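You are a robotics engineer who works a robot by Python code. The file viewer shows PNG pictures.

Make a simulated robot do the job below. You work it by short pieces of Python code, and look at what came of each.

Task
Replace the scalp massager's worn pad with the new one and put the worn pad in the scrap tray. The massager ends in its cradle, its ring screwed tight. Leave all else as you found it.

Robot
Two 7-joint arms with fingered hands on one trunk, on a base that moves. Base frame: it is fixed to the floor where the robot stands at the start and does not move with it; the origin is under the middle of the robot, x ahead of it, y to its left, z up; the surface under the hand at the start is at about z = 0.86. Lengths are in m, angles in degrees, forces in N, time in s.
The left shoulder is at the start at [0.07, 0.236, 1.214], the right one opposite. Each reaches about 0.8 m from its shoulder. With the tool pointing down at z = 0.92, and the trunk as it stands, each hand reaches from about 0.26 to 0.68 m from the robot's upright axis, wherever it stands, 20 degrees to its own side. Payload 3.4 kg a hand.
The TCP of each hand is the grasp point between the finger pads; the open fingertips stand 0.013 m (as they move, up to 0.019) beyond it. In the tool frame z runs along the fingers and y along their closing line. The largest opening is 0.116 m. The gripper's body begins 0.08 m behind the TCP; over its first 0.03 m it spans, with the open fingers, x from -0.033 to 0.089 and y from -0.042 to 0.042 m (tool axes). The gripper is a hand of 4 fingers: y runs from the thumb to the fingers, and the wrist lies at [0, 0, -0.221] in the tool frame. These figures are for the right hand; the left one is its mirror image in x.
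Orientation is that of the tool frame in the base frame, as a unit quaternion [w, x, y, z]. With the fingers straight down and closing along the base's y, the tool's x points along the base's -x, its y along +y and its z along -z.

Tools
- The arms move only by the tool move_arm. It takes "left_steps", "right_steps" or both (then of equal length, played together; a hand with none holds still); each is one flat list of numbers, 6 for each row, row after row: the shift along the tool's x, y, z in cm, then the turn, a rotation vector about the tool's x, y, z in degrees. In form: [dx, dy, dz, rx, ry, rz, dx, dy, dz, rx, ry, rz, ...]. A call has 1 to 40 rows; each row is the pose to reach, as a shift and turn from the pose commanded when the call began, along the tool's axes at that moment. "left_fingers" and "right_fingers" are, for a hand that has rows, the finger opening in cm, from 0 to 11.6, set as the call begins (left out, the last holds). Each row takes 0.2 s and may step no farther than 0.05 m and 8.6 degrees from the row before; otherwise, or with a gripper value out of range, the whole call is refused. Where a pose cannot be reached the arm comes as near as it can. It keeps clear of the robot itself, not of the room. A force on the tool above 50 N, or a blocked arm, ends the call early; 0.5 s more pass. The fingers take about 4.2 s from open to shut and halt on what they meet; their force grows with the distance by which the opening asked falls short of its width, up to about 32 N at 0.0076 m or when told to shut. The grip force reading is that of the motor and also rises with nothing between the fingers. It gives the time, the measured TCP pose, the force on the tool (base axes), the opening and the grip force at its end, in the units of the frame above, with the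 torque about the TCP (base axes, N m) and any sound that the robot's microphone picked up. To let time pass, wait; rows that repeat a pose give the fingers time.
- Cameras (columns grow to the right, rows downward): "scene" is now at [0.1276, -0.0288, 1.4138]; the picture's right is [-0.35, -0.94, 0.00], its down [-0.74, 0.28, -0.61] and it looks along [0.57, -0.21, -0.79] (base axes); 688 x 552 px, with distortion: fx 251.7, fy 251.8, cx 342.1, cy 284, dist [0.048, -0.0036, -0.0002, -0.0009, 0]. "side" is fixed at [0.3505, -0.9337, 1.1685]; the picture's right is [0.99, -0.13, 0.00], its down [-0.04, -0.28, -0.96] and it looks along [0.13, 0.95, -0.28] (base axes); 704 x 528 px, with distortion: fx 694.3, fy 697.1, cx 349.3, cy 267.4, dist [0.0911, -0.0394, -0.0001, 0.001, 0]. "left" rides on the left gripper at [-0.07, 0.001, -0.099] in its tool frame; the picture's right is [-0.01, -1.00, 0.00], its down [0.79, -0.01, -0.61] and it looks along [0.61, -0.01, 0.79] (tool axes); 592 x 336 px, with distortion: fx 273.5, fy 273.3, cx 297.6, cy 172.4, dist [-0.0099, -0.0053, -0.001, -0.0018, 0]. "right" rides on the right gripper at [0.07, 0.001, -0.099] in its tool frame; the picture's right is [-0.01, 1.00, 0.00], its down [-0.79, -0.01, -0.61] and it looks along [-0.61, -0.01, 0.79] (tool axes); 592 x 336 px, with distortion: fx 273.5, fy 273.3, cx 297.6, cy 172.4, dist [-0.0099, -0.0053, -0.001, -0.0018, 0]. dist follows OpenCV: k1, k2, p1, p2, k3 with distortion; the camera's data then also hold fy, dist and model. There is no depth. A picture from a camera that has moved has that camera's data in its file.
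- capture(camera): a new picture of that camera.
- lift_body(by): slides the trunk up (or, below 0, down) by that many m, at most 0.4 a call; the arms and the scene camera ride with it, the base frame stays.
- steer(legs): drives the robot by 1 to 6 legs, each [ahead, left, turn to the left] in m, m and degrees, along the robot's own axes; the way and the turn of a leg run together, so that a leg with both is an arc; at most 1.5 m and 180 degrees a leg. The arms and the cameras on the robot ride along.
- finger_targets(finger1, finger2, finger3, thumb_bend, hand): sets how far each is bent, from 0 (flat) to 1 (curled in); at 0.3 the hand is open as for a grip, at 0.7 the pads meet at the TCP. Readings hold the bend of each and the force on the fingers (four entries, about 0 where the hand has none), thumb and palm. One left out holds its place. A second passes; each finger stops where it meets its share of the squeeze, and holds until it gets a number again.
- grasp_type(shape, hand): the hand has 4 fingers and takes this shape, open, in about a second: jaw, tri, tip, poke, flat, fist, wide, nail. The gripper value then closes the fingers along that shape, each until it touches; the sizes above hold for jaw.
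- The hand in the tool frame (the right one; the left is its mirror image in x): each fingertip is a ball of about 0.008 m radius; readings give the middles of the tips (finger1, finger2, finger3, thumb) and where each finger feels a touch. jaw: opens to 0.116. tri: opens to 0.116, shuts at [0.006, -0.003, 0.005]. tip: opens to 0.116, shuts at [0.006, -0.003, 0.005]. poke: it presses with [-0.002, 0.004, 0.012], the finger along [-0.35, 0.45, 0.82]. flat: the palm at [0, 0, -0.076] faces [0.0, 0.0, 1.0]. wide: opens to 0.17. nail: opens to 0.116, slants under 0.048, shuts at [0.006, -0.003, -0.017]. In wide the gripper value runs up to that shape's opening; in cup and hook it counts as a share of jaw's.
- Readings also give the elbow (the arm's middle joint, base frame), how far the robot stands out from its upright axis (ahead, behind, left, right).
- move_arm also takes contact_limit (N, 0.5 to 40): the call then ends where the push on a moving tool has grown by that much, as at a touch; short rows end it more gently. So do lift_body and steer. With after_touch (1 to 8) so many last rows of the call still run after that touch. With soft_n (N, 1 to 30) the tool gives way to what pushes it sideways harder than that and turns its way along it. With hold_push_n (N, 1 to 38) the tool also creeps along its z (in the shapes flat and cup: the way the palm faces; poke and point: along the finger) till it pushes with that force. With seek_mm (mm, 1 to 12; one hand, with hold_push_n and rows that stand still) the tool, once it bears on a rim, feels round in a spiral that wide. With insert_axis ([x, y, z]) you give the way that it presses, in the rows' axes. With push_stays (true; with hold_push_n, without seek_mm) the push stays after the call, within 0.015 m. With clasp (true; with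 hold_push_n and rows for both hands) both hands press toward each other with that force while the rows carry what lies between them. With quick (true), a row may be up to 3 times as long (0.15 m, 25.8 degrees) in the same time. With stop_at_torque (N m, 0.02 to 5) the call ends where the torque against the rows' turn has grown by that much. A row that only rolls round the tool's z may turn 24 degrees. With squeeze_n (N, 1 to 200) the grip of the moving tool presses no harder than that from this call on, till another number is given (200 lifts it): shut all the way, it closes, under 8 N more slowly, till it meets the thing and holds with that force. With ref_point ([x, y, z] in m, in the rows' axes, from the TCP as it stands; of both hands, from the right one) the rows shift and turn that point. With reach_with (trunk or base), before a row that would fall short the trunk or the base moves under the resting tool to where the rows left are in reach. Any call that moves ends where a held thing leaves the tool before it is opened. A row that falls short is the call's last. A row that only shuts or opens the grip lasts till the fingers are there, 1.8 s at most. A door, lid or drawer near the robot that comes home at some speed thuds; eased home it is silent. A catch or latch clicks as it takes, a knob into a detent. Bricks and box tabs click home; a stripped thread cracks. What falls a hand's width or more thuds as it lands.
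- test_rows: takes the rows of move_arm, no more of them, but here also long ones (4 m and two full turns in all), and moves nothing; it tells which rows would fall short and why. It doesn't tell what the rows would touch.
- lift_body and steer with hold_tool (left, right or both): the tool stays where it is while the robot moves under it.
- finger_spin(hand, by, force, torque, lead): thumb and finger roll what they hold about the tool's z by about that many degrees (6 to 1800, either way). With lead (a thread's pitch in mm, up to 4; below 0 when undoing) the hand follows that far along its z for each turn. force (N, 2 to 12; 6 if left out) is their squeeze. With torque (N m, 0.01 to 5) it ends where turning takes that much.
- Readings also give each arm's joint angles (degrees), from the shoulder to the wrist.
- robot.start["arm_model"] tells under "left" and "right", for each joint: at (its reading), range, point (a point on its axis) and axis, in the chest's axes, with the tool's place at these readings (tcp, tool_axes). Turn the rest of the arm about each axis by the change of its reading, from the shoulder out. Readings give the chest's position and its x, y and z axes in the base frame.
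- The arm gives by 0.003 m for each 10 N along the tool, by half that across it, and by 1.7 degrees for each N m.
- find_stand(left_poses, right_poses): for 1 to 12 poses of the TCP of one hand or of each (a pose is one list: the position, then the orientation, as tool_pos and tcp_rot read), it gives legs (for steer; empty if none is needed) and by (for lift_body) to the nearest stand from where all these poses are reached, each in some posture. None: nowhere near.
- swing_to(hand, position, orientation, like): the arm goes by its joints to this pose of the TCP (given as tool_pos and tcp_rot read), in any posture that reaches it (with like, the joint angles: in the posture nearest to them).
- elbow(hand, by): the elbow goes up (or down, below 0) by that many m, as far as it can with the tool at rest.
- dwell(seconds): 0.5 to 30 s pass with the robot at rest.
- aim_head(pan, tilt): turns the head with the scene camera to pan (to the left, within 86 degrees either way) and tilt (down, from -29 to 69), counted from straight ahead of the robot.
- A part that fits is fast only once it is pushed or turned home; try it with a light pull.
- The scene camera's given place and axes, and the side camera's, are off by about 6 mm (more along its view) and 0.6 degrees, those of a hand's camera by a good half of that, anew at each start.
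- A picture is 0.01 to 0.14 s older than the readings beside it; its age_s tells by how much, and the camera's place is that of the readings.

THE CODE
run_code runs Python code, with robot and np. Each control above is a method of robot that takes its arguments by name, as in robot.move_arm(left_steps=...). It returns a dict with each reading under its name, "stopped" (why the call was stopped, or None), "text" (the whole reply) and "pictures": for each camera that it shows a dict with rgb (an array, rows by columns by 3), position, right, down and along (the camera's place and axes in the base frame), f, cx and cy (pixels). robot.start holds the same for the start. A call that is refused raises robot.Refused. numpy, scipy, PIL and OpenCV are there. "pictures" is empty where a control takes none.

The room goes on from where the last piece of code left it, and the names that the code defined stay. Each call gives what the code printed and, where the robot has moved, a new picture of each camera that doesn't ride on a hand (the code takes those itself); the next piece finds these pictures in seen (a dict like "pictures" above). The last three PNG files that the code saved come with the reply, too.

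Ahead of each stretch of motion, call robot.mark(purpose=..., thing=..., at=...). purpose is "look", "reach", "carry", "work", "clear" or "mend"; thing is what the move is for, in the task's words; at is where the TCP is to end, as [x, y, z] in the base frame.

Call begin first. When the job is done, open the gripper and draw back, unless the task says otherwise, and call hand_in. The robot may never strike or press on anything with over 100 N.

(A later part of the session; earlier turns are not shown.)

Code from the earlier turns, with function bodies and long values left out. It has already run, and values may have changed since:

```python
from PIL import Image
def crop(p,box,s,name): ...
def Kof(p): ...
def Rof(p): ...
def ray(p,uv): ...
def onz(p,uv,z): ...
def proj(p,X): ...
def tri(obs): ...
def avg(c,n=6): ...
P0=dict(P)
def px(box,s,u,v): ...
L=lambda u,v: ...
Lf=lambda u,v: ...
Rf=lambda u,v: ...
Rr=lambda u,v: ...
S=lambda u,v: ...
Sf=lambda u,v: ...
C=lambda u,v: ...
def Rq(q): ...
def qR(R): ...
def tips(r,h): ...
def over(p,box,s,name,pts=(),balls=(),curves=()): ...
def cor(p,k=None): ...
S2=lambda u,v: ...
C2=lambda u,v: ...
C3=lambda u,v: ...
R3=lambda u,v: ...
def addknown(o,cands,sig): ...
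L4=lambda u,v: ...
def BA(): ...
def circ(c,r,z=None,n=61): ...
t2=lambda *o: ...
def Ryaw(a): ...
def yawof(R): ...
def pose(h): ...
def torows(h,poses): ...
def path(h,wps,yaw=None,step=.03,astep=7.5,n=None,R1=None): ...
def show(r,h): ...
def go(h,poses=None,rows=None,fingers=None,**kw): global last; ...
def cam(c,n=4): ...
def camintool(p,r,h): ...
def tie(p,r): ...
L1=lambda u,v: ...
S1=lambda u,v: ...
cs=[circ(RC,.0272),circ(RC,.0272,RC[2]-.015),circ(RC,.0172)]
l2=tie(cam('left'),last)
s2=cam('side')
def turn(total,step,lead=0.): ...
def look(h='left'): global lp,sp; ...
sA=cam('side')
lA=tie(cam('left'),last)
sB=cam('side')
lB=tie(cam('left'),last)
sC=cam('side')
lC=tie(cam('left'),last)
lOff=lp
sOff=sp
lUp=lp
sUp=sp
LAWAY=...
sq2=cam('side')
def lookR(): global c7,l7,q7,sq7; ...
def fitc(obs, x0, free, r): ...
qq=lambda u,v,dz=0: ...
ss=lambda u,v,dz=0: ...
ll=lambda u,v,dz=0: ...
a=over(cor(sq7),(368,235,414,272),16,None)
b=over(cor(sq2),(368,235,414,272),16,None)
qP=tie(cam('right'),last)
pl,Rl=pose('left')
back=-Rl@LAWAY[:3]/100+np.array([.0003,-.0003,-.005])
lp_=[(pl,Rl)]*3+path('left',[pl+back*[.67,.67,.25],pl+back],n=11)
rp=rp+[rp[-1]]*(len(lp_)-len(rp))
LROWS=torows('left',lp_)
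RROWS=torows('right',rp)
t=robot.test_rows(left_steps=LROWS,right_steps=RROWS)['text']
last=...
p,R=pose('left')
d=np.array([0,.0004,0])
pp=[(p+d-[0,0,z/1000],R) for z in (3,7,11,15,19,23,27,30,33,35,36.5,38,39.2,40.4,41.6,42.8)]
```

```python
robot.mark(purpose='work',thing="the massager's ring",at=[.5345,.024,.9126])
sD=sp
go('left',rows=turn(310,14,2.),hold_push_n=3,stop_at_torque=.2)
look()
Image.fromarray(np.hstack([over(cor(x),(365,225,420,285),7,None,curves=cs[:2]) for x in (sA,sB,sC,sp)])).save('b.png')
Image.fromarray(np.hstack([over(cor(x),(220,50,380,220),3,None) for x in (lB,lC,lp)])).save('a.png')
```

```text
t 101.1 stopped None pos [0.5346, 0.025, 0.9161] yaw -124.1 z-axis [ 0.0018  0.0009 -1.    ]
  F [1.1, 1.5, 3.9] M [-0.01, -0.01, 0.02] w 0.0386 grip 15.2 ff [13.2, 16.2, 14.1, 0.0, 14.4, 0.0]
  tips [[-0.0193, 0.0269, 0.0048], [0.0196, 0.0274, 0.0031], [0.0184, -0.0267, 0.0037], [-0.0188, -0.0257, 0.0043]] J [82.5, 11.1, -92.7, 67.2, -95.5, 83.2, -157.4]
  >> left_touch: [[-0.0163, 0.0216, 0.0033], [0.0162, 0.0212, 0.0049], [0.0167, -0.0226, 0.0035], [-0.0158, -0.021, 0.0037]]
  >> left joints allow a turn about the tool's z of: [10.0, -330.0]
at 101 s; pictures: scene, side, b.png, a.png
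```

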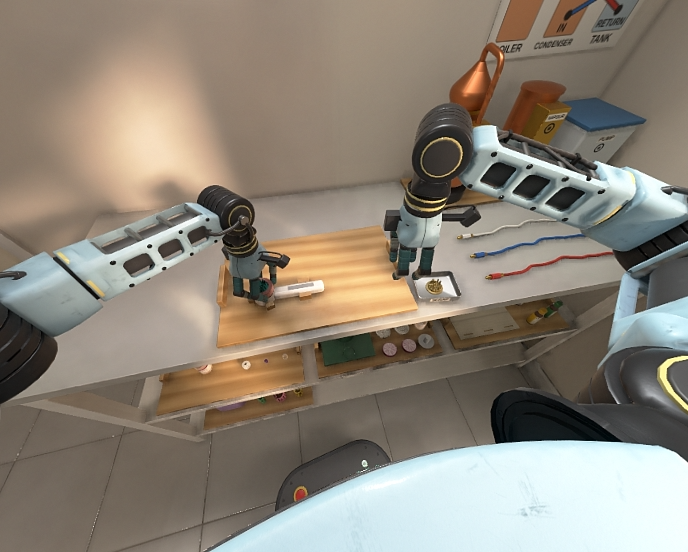

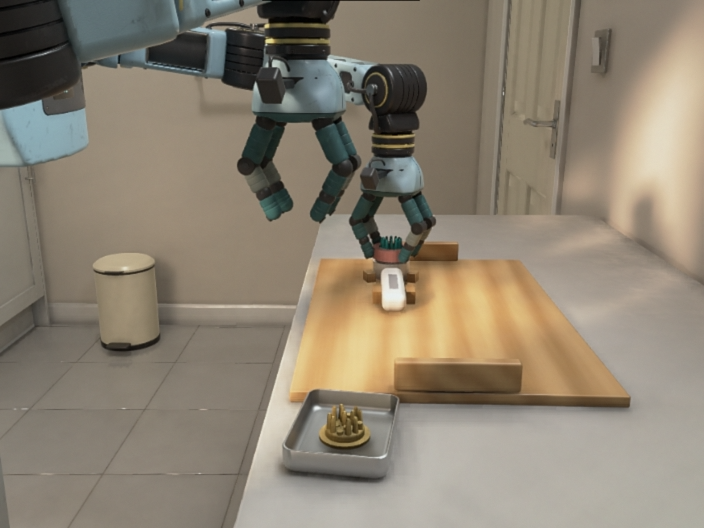

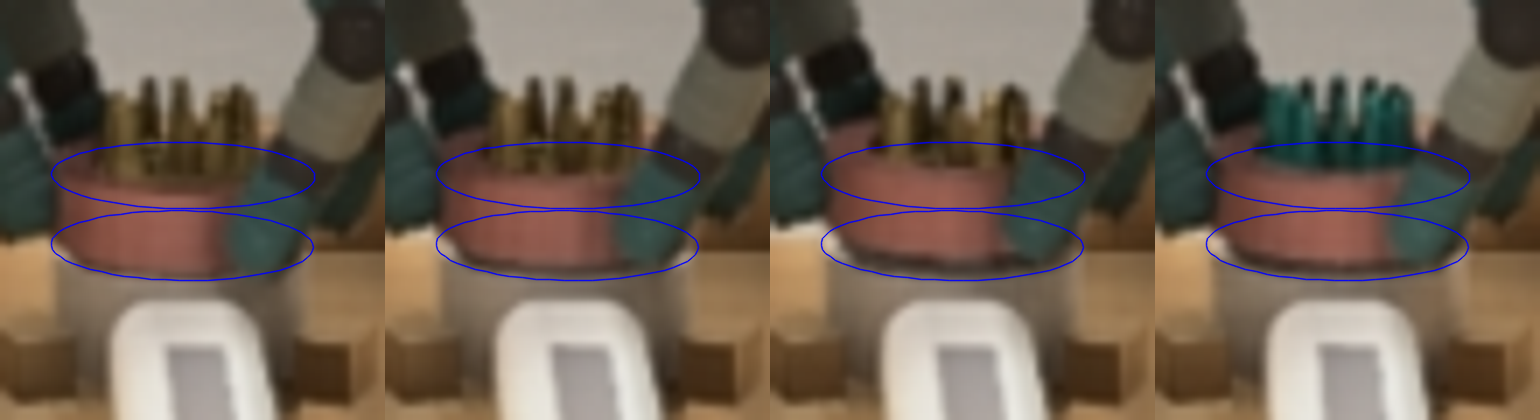

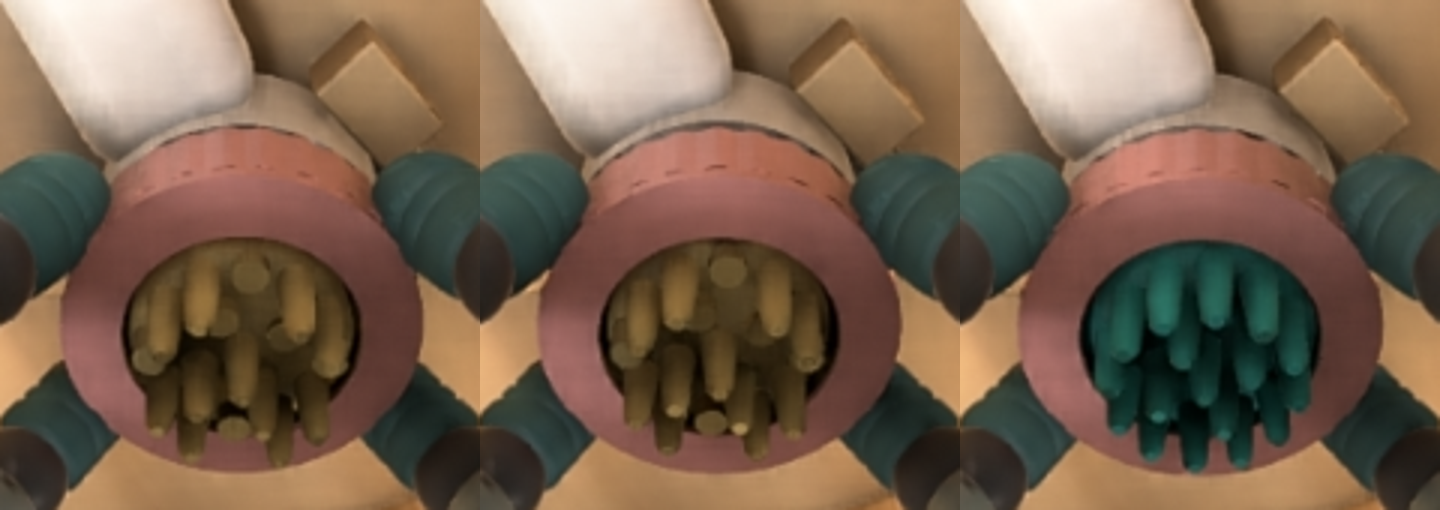

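```python
go('left',rows=[0]*6+turn(-320,23),fingers=5.2)
go('left',rows=[0]*6,fingers=0,squeeze_n=15)
go('left',rows=turn(320,18,2.),hold_push_n=2,stop_at_torque=.2)
look()
Image.fromarray(np.hstack([over(cor(x),(365,225,420,285),7,None,curves=cs[:2]) for x in (s2,sA,sB,sp)])).save('b.png')
Image.fromarray(np.hstack([over(cor(x),(220,50,380,230),3,None) for x in (lA,lB,lp)])).save('a.png')
```

```text
t 105.4 stopped None pos [0.5353, 0.0232, 0.9166] yaw -164.1 z-axis [-0.0065  0.0031 -1.    ]
  F [-0.1, 0.2, -0.5] M [0.0, -0.02, 0.0] w 0.0521 grip 0.1 ff [0.1, 0.0, 0.0, 0.1, 0.1, 0.0]
  tips [[-0.0188, 0.0341, 0.0046], [0.0193, 0.0335, 0.0045], [0.0182, -0.0334, 0.0041], [-0.0182, -0.0339, 0.0034]] J [75.5, 10.3, -81.8, 66.4, -105.3, 89.5, 161.1]
  >> left joints allow a turn about the tool's z of: [330.0, -10.0]
t 106.5 stopped None pos [0.5355, 0.0233, 0.9162] yaw -164.3 z-axis [-0.0045  0.0034 -1.    ]
  F [0.2, 0.0, -0.4] M [0.04, -0.01, 0.04] w 0.0392 grip 15.2 ff [13.3, 13.0, 13.0, 0.0, 12.6, 0.1]
  tips [[-0.0191, 0.0255, 0.0034], [0.0189, 0.0257, 0.0047], [0.0193, -0.0275, 0.0039], [-0.0187, -0.0274, 0.0041]] J [75.4, 10.4, -81.8, 66.5, -105.4, 89.4, 160.9]
  >> left_mean force: [-0.14, -0.06, 0.07]
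  >> left_touch: [[-0.0158, 0.0221, 0.0035], [0.0165, 0.0225, 0.0039], [0.0165, -0.0216, 0.0044], [-0.0157, -0.0211, 0.0043]]
  >> right_mean force: [0.08, 0.1, 0.15]
  >> left joints allow a turn about the tool's z of: [330.0, -10.0]
t 110.8 stopped None pos [0.5341, 0.0235, 0.9123] yaw -124.3 z-axis [-0.0009  0.0018 -1.    ]
  F [-0.5, -0.4, 1.9] M [-0.03, 0.03, 0.03] w 0.0392 grip 15.4 ff [14.0, 13.2, 13.0, 0.1, 13.2, 0.0]
  tips [[-0.0191, 0.0255, 0.0034], [0.0189, 0.0257, 0.0047], [0.0193, -0.0275, 0.0039], [-0.0189, -0.0255, 0.0045]] J [82.6, 10.8, -93.6, 66.5, -94.8, 82.5, -157.9]
  >> left_touch: [[-0.0163, 0.0221, 0.0041], [0.0163, 0.0219, 0.0044], [0.0161, -0.0221, 0.0038], [-0.015, -0.0219, 0.0039]]
  >> left joints allow a turn about the tool's z of: [10.0, -330.0]
at 111 s; pictures: scene, side, b.png, a.png
```

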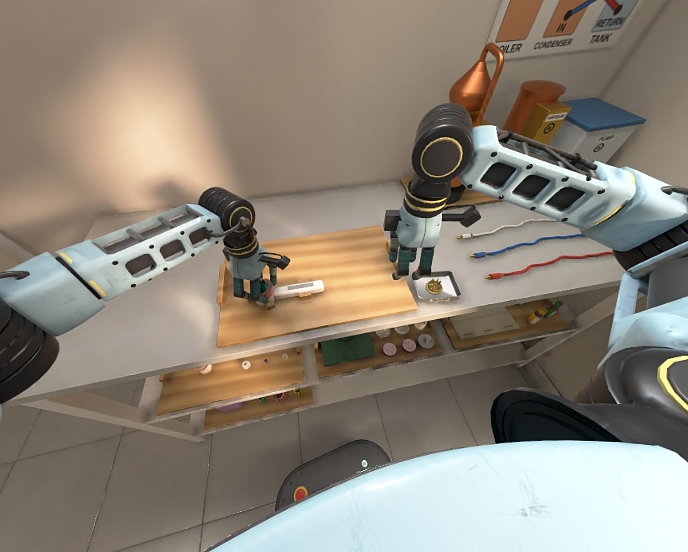

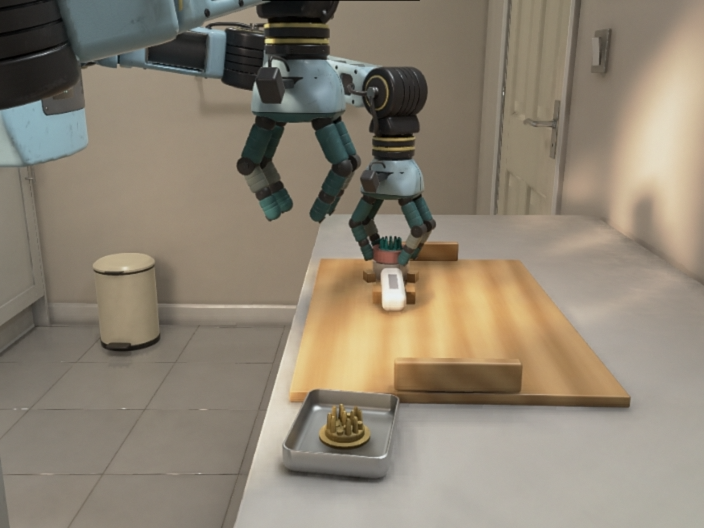

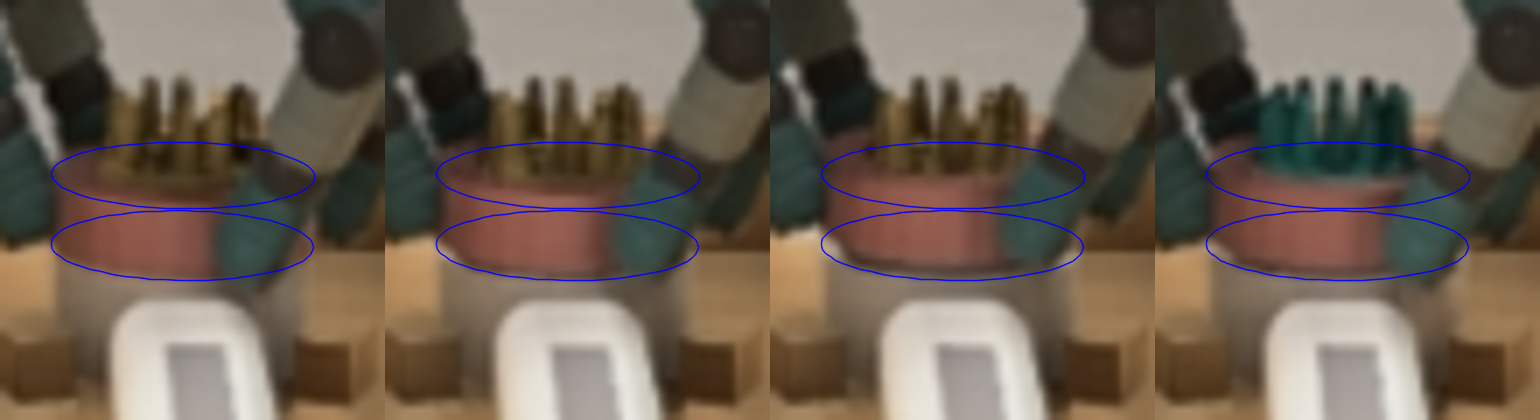

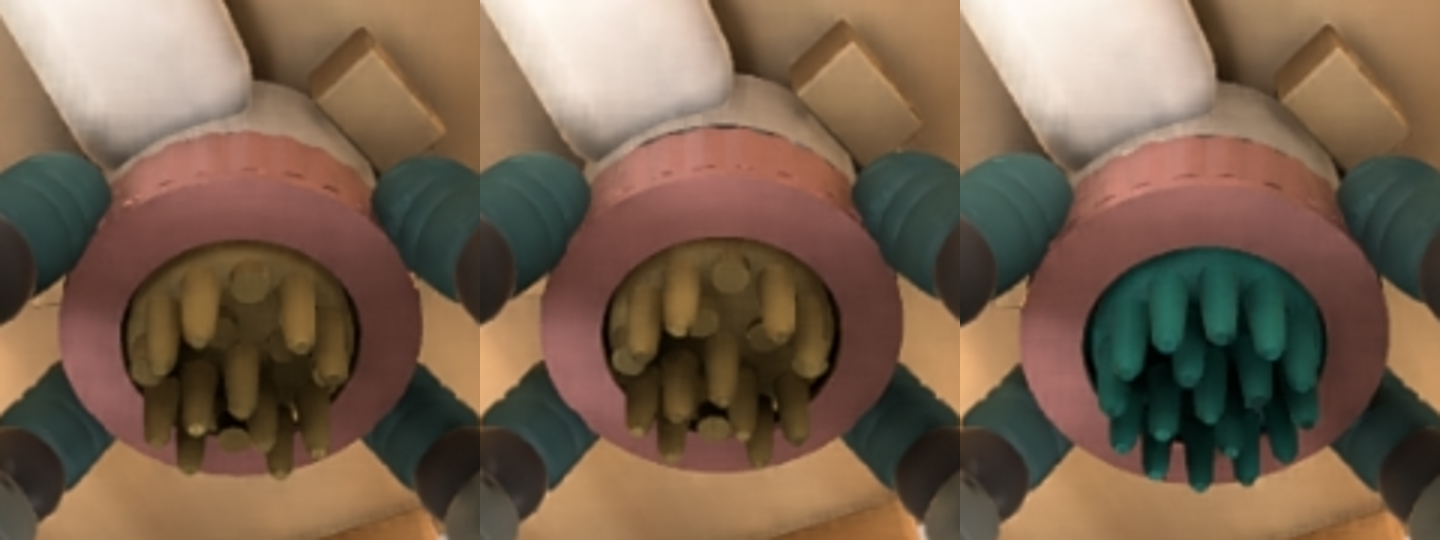

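```python
go('left',rows=[0]*6+turn(-320,23,2.6),fingers=5.2)
go('left',rows=[0]*6,fingers=0,squeeze_n=20)
go('left',rows=turn(320,16,2.2),stop_at_torque=.15)
look()
Image.fromarray(np.hstack([over(cor(x),(365,225,420,285),7,None,curves=cs[:2]) for x in (s2,sA,sp)])).save('b.png')
Image.fromarray(np.hstack([over(cor(x),(220,50,380,230),3,None) for x in (l2,lA,lp)])).save('a.png')
```

```text
t 115.0 stopped None pos [0.535, 0.0234, 0.9132] yaw -163.6 z-axis [ 0.004   0.0006 -1.    ]
  F [-0.3, 0.3, -0.2] M [-0.02, 0.0, -0.02] w 0.052 grip 0.0 ff [0.1, 0.0, 0.0, 0.1, 0.0, 0.0]
  tips [[-0.0192, 0.034, 0.0045], [0.0187, 0.0342, 0.0039], [0.0193, -0.0335, 0.0046], [-0.0193, -0.034, 0.0049]] J [76.3, 10.9, -83.4, 67.1, -104.2, 88.2, 162.0]
  >> left joints allow a turn about the tool's z of: [330.0, -10.0]
t 116.3 stopped None pos [0.5349, 0.0233, 0.9127] yaw -163.9 z-axis [ 0.002   0.0003 -1.    ]
  F [-0.6, 0.3, 0.3] M [-0.03, -0.04, -0.03] w 0.0389 grip 14.3 ff [12.7, 12.3, 11.9, 0.0, 12.4, 0.0]
  tips [[-0.0189, 0.0265, 0.0035], [0.0196, 0.0266, 0.0039], [0.019, -0.0264, 0.0046], [-0.0186, -0.0258, 0.0044]] J [76.3, 10.9, -83.4, 67.2, -104.2, 88.2, 161.8]
  >> left_mean force: [-0.08, 0.21, 0.08]
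  >> left_touch: [[-0.0164, 0.0221, 0.0038], [0.0158, 0.0213, 0.0039], [0.0164, -0.0218, 0.0037], [-0.0174, -0.0208, 0.0037]]
  >> right_mean force: [-0.05, -0.1, 0.02]
  >> left joints allow a turn about the tool's z of: [330.0, -10.0]
t 121.0 stopped None pos [0.5355, 0.0244, 0.9135] yaw -123.9 z-axis [-0.0001  0.0045 -1.    ]
  F [0.9, 0.7, 0.1] M [0.02, 0.01, 0.03] w 0.0388 grip 14.9 ff [13.3, 14.0, 14.1, 0.1, 13.6, 0.0]
  tips [[-0.0189, 0.0256, 0.0042], [0.0192, 0.026, 0.0039], [0.0196, -0.0273, 0.0035], [-0.0186, -0.0258, 0.0044]] J [82.8, 10.9, -94.0, 66.9, -94.7, 82.3, -157.3]
  >> left_touch: [[-0.0161, 0.0221, 0.0045], [0.0158, 0.0227, 0.0032], [0.0158, -0.0221, 0.0039], [-0.0161, -0.0224, 0.0044]]
  >> left joints allow a turn about the tool's z of: [10.0, -330.0]
at 121 s; pictures: scene, side, b.png, a.png
```

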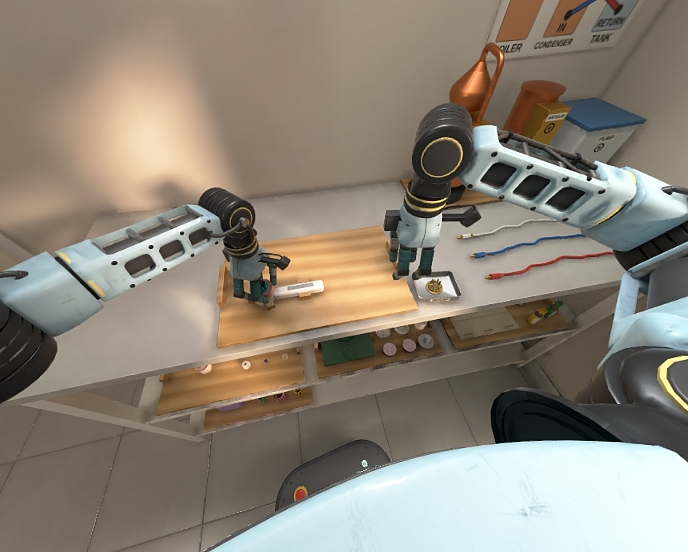

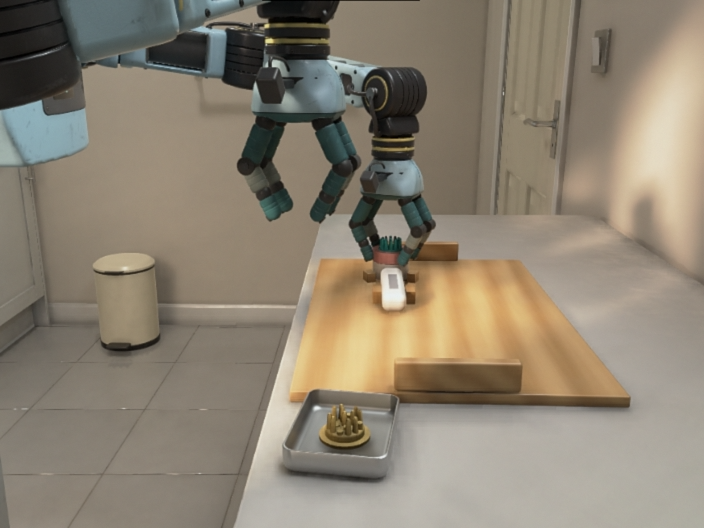

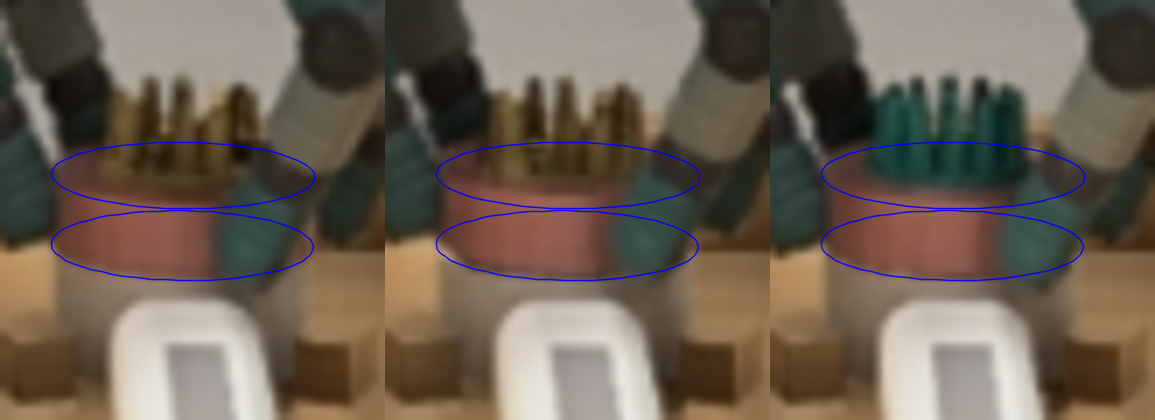

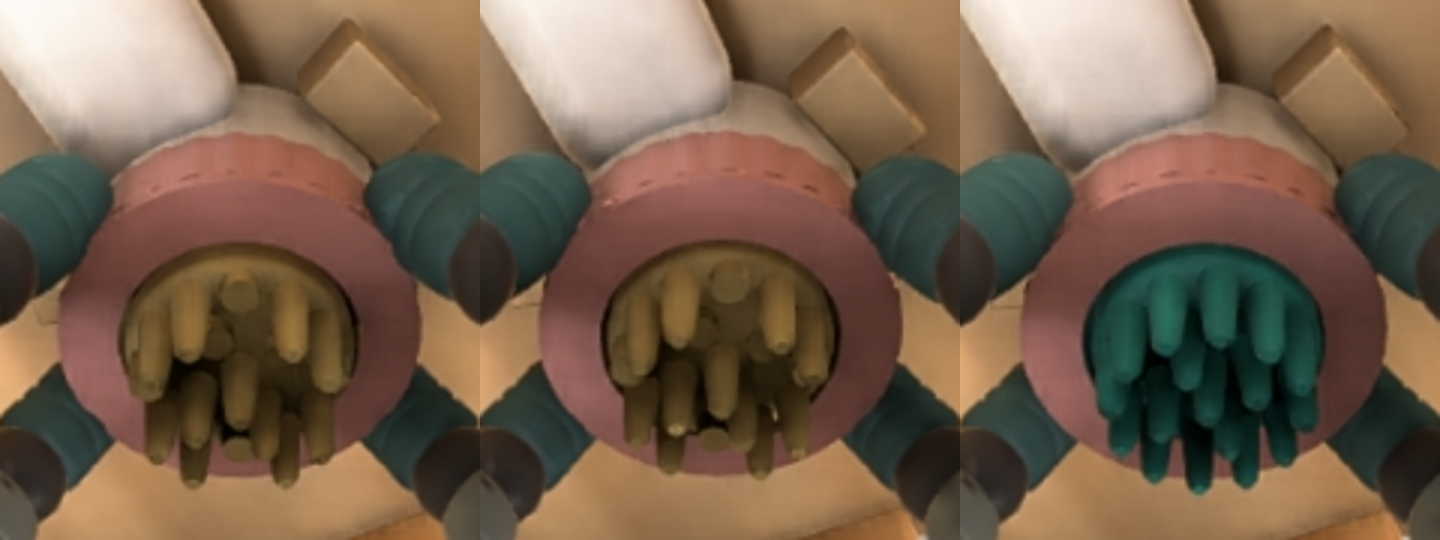

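```python
go('left',rows=[0]*6+turn(-240,23,1.2),fingers=5.2)
go('left',rows=[0]*6,fingers=0,squeeze_n=26)
lT0=tie(cam('left'),last); rT0=last
go('left',rows=turn(230,6,2.2),stop_at_torque=.22)
look()
Image.fromarray(np.hstack([over(cor(x),(365,225,420,285),7,None,curves=cs[:2]) for x in (s2,sp)])).save('b.png')
Image.fromarray(np.hstack([over(cor(x),(220,50,380,230),3,None) for x in (l2,lT0,lp)])).save('a.png')
```

```text
t 124.7 stopped None pos [0.5339, 0.0251, 0.9139] yaw 116.1 z-axis [-0.0017  0.0011 -1.    ]
  F [0.7, 0.0, 0.4] M [-0.01, 0.0, 0.0] w 0.0523 grip 0.0 ff [0.0, 0.0, 0.1, 0.1, 0.0, 0.0]
  tips [[-0.0189, 0.0345, 0.0037], [0.0189, 0.0335, 0.0037], [0.0188, -0.0337, 0.0034], [-0.0187, -0.0335, 0.0037]] J [78.8, 10.9, -87.6, 66.7, -100.2, 85.9, 81.9]
  >> left joints allow a turn about the tool's z of: [250.0, -90.0]
t 126.1 stopped None pos [0.5341, 0.0246, 0.9134] yaw 115.8 z-axis [-0.0038 -0.0023 -1.    ]
  F [-0.6, -0.3, -0.7] M [-0.05, 0.04, -0.01] w 0.039 grip 26.1 ff [24.3, 23.8, 23.2, 0.1, 23.7, 0.1]
  tips [[-0.0183, 0.0257, 0.0044], [0.0193, 0.0259, 0.0033], [0.019, -0.0259, 0.0048], [-0.0202, -0.0257, 0.0026]] J [78.8, 10.8, -87.5, 66.4, -100.1, 85.9, 81.5]
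  >> left_mean force: [0.14, 0.18, 0.1]
  >> left_touch: [[-0.0159, 0.0222, 0.0036], [0.0158, 0.0217, 0.0037], [0.0166, -0.0222, 0.0041], [-0.0179, -0.0206, 0.0025]]
  >> right_mean force: [-0.17, -0.01, -0.18]
  >> left joints allow a turn about the tool's z of: [250.0, -90.0]
t 133.3 stopped stopped in row 34 (left hand): the torque grew by the amount asked; the commanded pose is now the measured one pos [0.5347, 0.0238, 0.9117] yaw -73.6 z-axis [ 0.  0. -1.]
  F [-0.3, 0.3, 0.4] M [-0.05, 0.02, -0.13] w 0.0376 grip 26.2 ff [27.9, 25.5, 29.4, 0.0, 30.4, 0.0]
  tips [[-0.0183, 0.0257, 0.0044], [0.0195, 0.0251, 0.0042], [0.019, -0.0259, 0.0048], [-0.0214, -0.0243, 0.0037]] J [82.2, 10.9, -93.2, 66.7, -95.3, 82.6, -107.3]
  >> left_touch: [[-0.0177, 0.0218, 0.0041], [0.0156, 0.0211, 0.0038], [0.0153, -0.0238, 0.0047], [-0.0178, -0.0211, 0.0043]]
  >> left joints allow a turn about the tool's z of: [60.0, -280.0]
  >> stopped in row 34 (left hand): the torque grew by the amount asked; the commanded pose is now the measured one
at 133 s; pictures: scene, side, b.png, a.png
```

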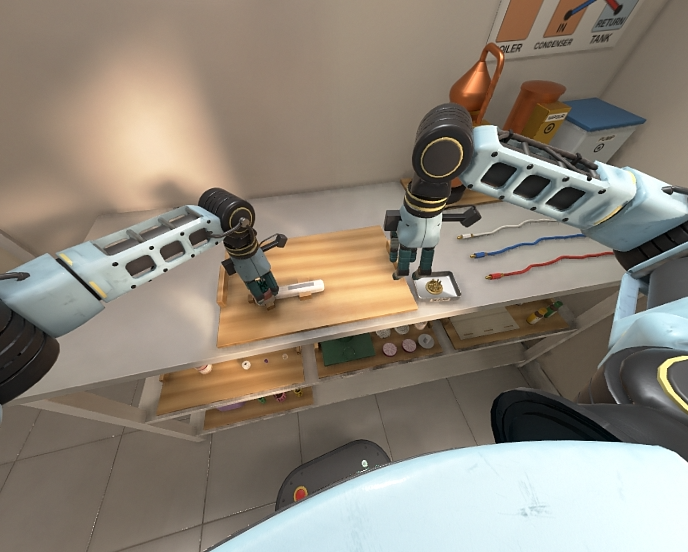

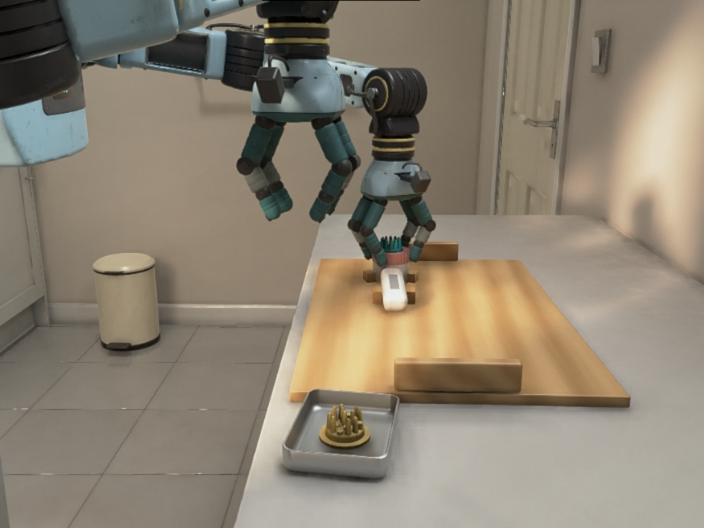

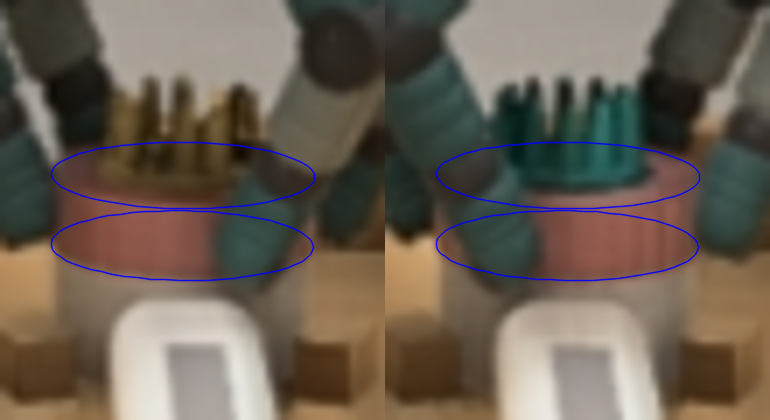

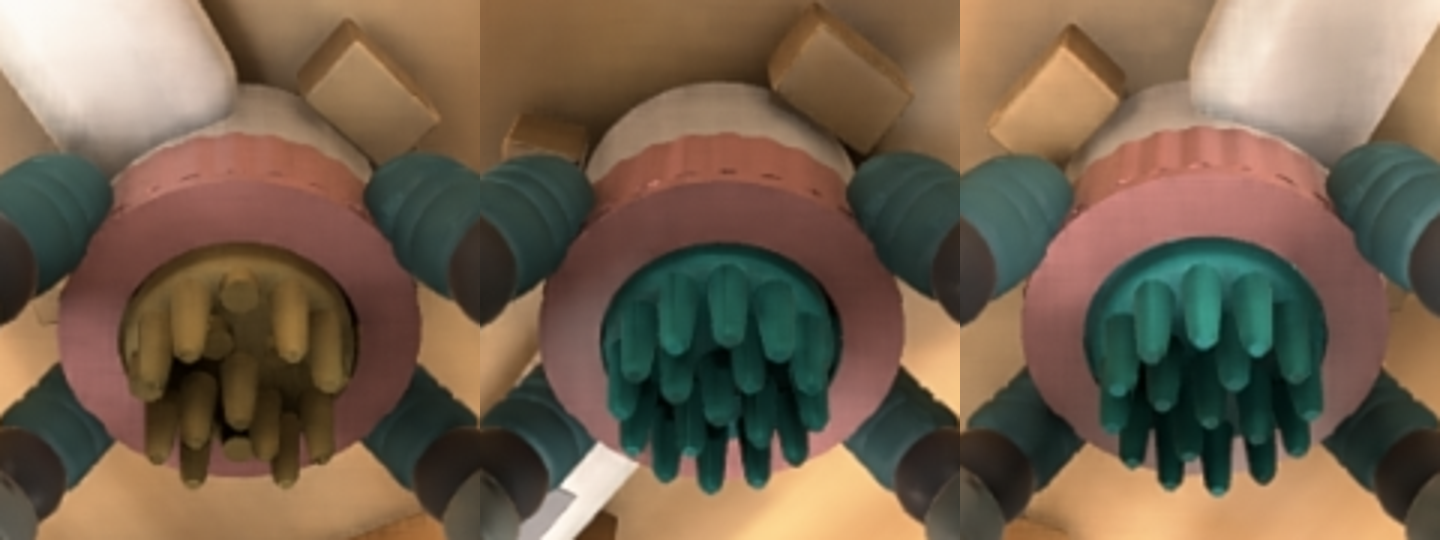

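```python
lT1=lp
go('left',rows=turn(3,1.)+[0,0,0,0,0,3]*2)
look()
Image.fromarray(np.hstack([over(cor(x),(220,50,380,230),4,None) for x in (lT1,lp)])).save('a.png')
```

```text
t 135.0 stopped None pos [0.5361, 0.0234, 0.9115] yaw -76.1 z-axis [-0.0012 -0.0016 -1.    ]
  F [0.5, -2.2, 0.5] M [-0.05, 0.02, 0.27] w 0.0378 grip 26.3 ff [26.8, 28.3, 27.5, 0.1, 31.1, 0.0]
  tips [[-0.0183, 0.0257, 0.0044], [0.0195, 0.0251, 0.0042], [0.019, -0.0259, 0.0048], [-0.0196, -0.0251, 0.0036]] J [82.2, 10.9, -93.1, 66.6, -95.1, 82.5, -110.0]
  >> left_mean force: [0.84, -1.67, -0.06]
  >> left_touch: [[-0.0164, 0.0214, 0.0041], [0.0158, 0.0216, 0.0036], [0.0156, -0.023, 0.0041], [-0.0183, -0.0215, 0.0049]]
  >> right_mean force: [-0.14, 0.4, -0.04]
  >> left joints allow a turn about the tool's z of: [60.0, -280.0]
at 135 s; pictures: scene, side, b.png, a.png
```

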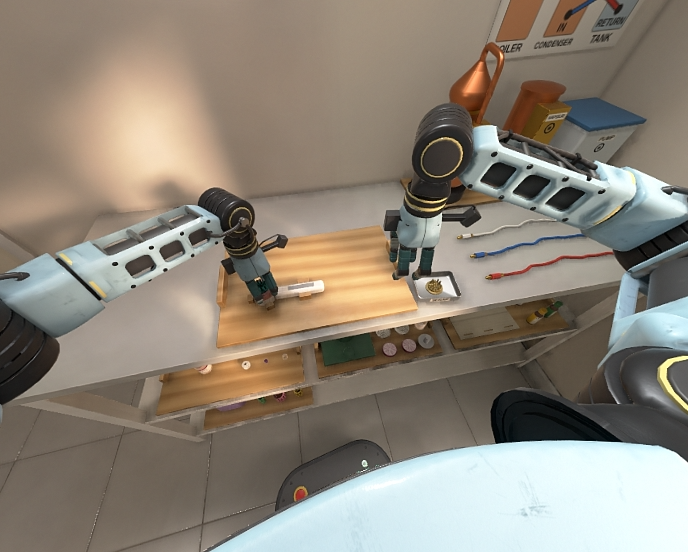

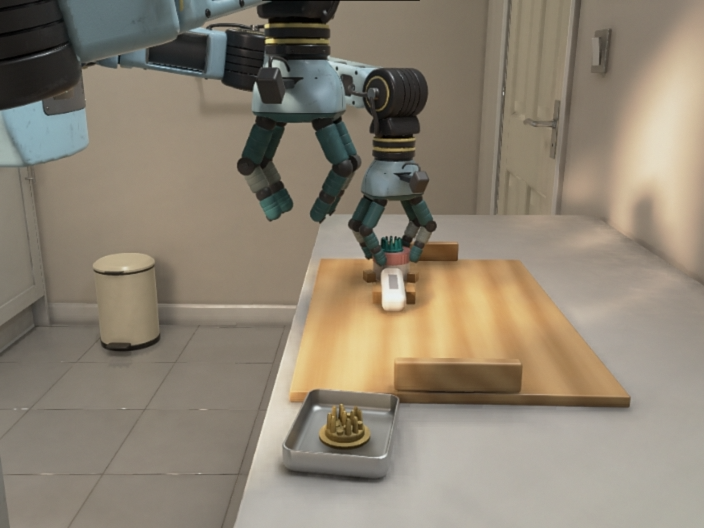

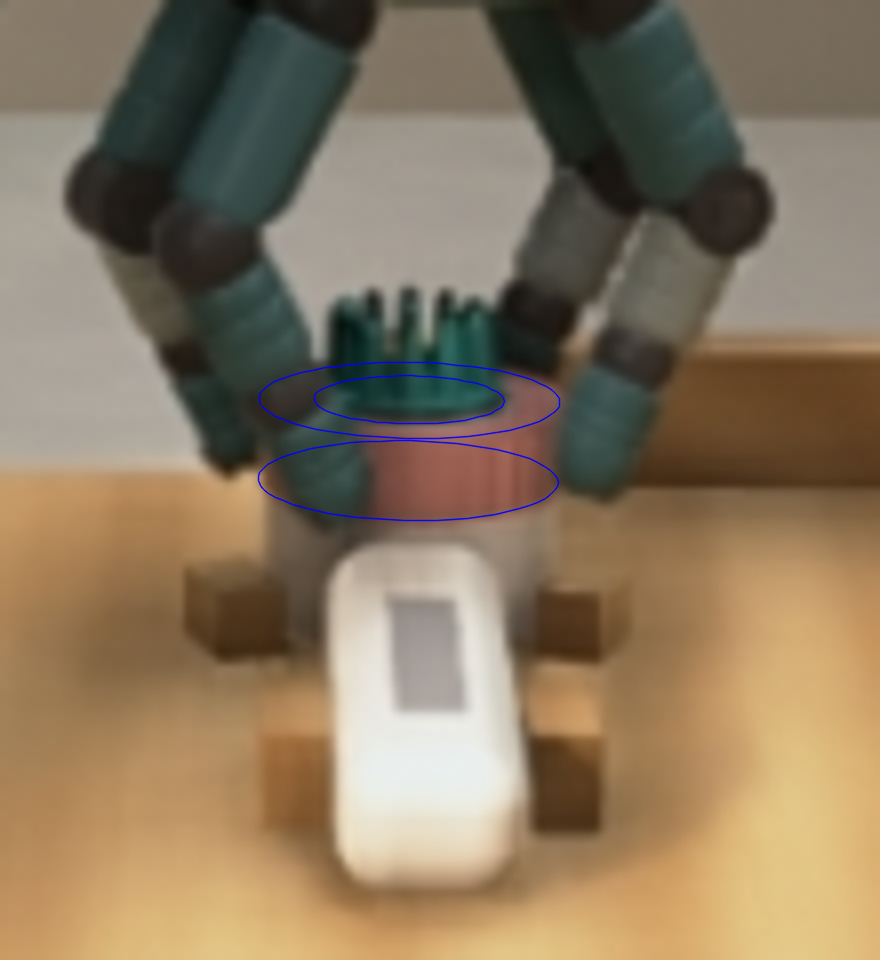

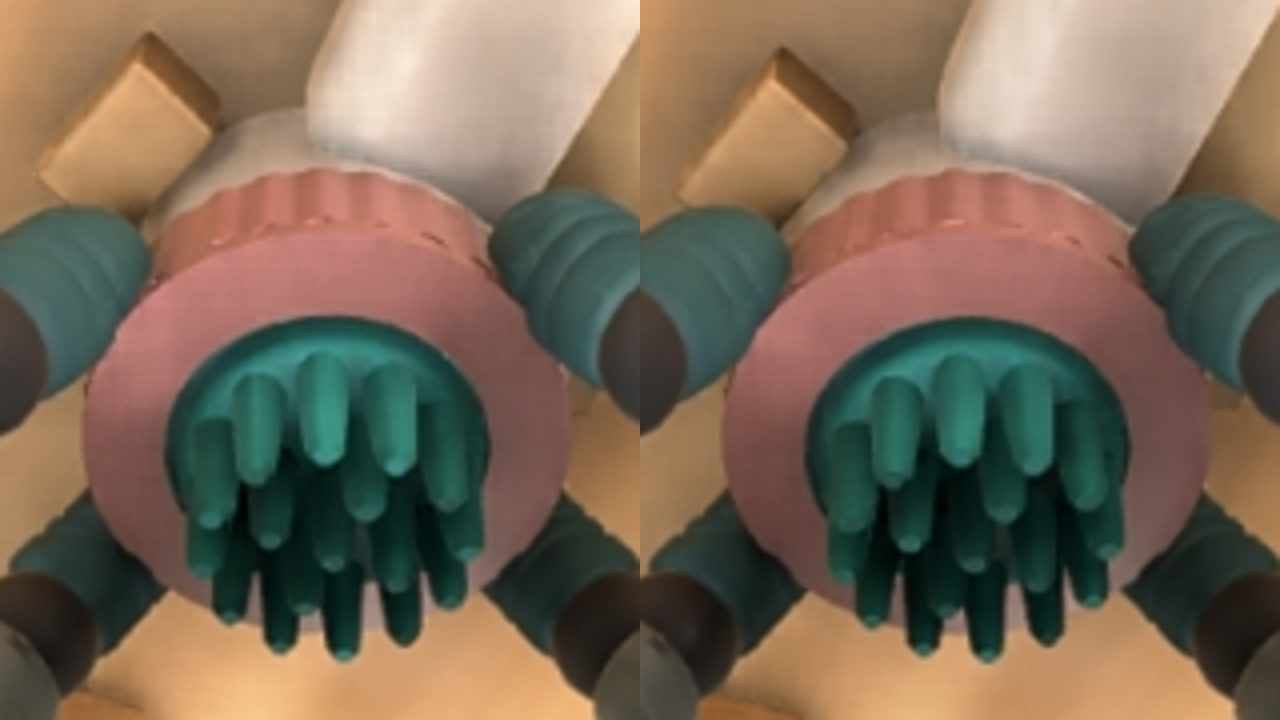

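```python
lT2=lp
go('left',rows=turn(2,1.)+[0,0,0,0,0,2]*2)
look()
Image.fromarray(np.vstack([over(cor(x),(240,70,360,150),7,None) for x in (lT2,lp)])).save('a.png')
```

```text
t 136.4 stopped None pos [0.5363, 0.0236, 0.9115] yaw -77.8 z-axis [-0.0022 -0.0059 -1.    ]
  F [1.6, -4.2, 0.0] M [-0.03, 0.0, 0.67] w 0.0378 grip 26.8 ff [24.8, 33.0, 25.1, 0.0, 34.0, 0.0]
  tips [[-0.0183, 0.0257, 0.0044], [0.0195, 0.0251, 0.0042], [0.019, -0.0259, 0.0048], [-0.0196, -0.0251, 0.0036]] J [82.2, 11.2, -93.2, 67.0, -95.2, 82.3, -111.5]
  >> left_mean force: [1.0, -2.46, 0.14]
  >> left_touch: [[-0.015, 0.0227, 0.0039], [0.0164, 0.0218, 0.004], [0.0152, -0.0232, 0.0035], [-0.0167, -0.0209, 0.0036]]
  >> right_mean force: [-0.08, 0.31, -0.09]
  >> left joints allow a turn about the tool's z of: [60.0, -290.0]
at 136 s; pictures: scene, side, b.png, a.png
```

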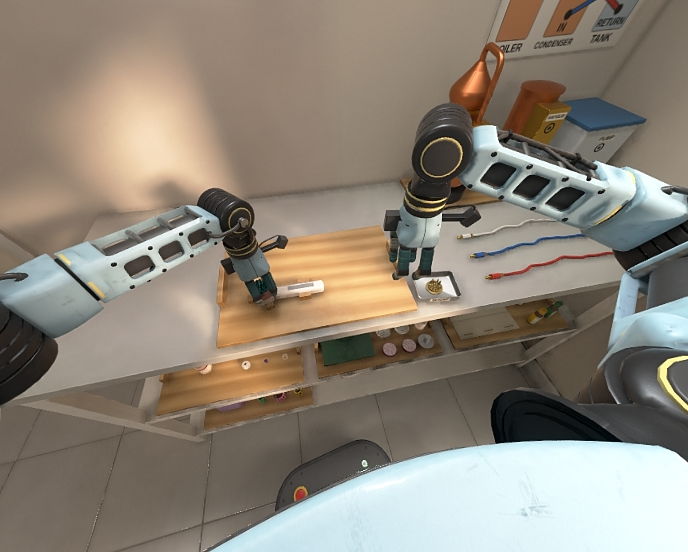

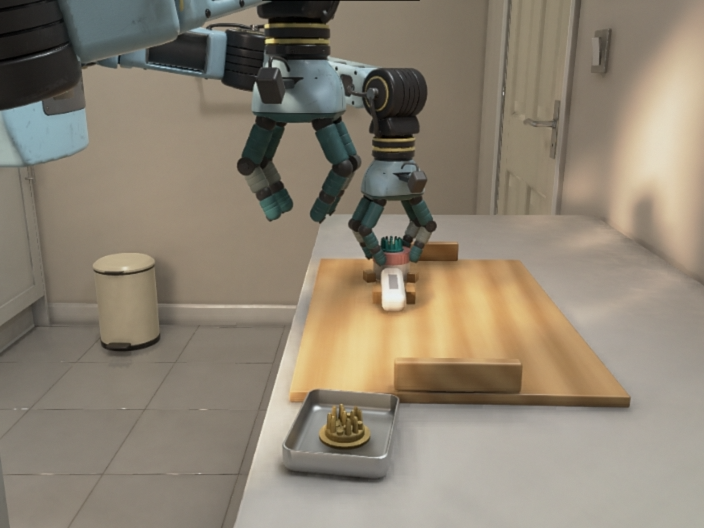

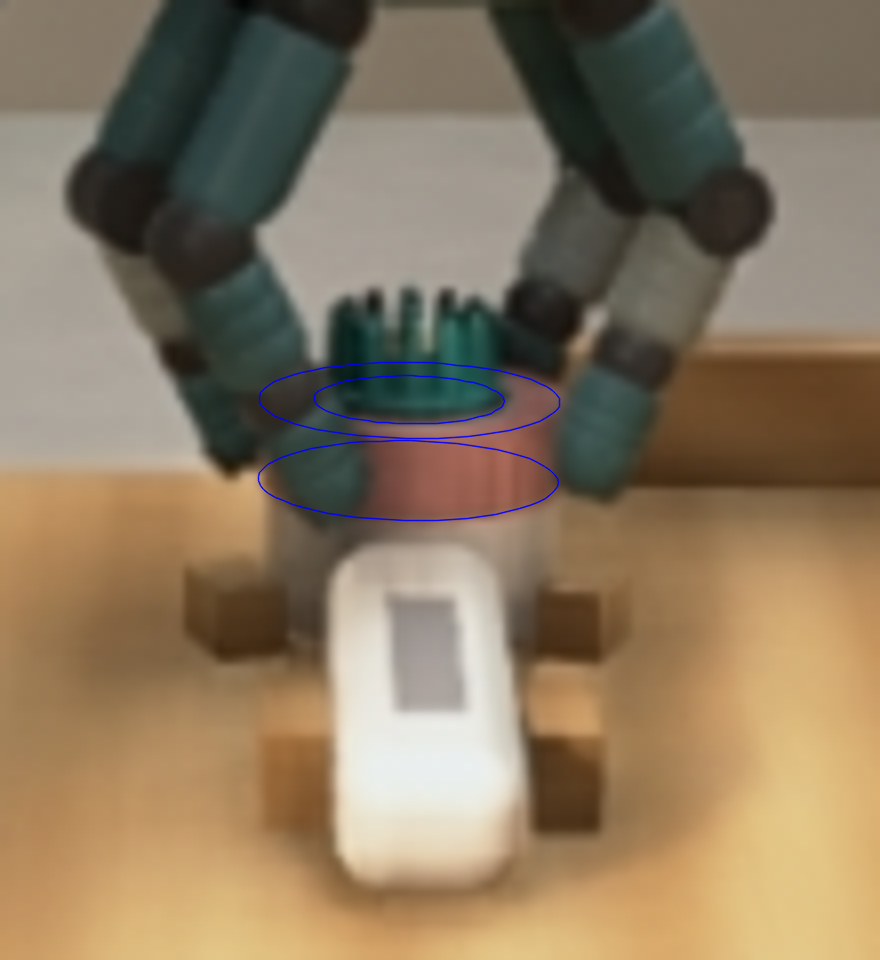

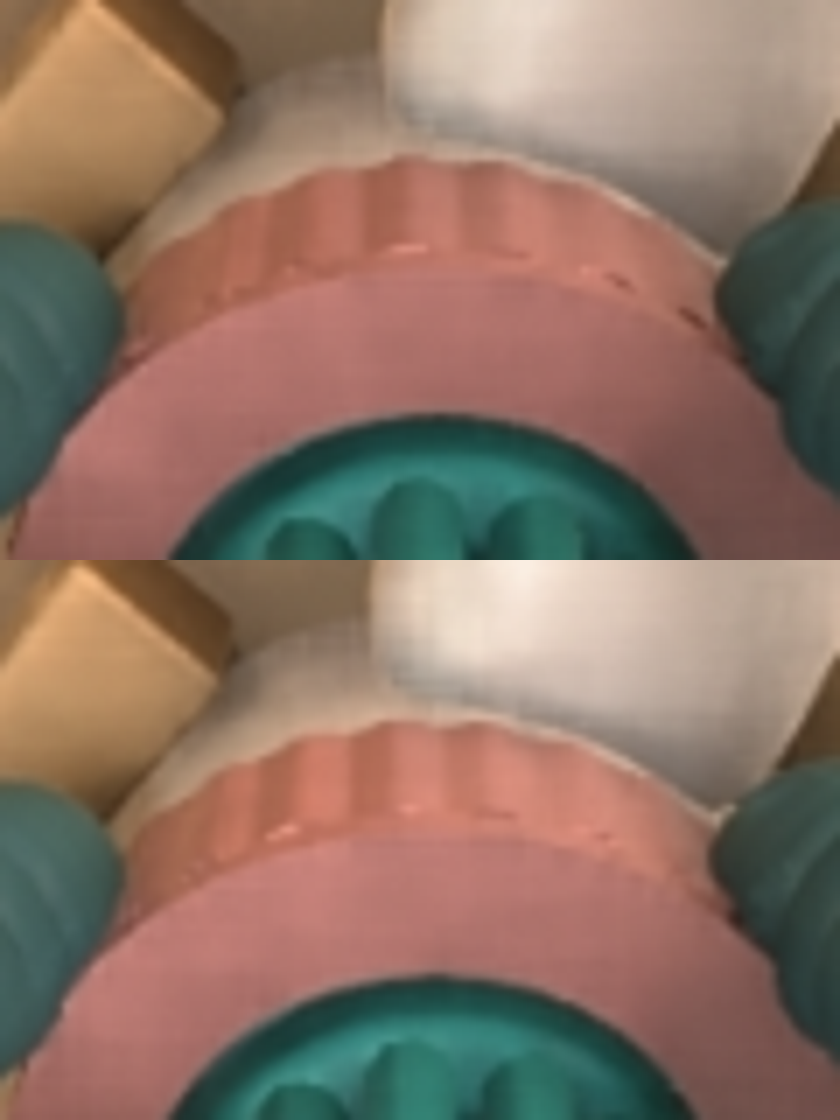

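```python
robot.mark(purpose='clear',thing="the massager's ring",at=[.50,.14,1.06])
p,R=pose('left')
pp=[(p,R)]+path('left',[p+[0,0,.045],p+[-.01,.035,.11],[.50,.14,1.06]],step=.03)
go('left',pp,fingers=6.5)
sE=cam('side',8); cE=cam('scene',8)
Image.fromarray(np.hstack([over(cor(x),(355,225,430,320),9,None,curves=cs[:2]) for x in (P0['side'],sE)])).save('a.png')
Image.fromarray(np.vstack([over(cor(x),(200,210,520,355),4,None) for x in (P0['scene'],cE)])).save('b.png')
```

```text
t 139.9 stopped None pos [0.5006, 0.1424, 1.06] yaw -79.0 z-axis [ 0.0034 -0.0054 -1.    ]
  F [-0.2, -0.2, -0.2] M [0.01, 0.03, -0.01] w 0.0641 grip 0.1 ff [0.0, 0.0, 0.1, 0.0, 0.0, 0.1]
  tips [[-0.0189, 0.041, 0.0053], [0.0192, 0.041, 0.0037], [0.0187, -0.0403, 0.0041], [-0.0184, -0.0402, 0.0037]] J [94.7, 36.5, -84.3, 92.2, -85.9, 97.9, -112.8]
  >> left joints allow a turn about the tool's z of: [50.0, -280.0]
at 140 s; pictures: scene, side, a.png, b.png
```

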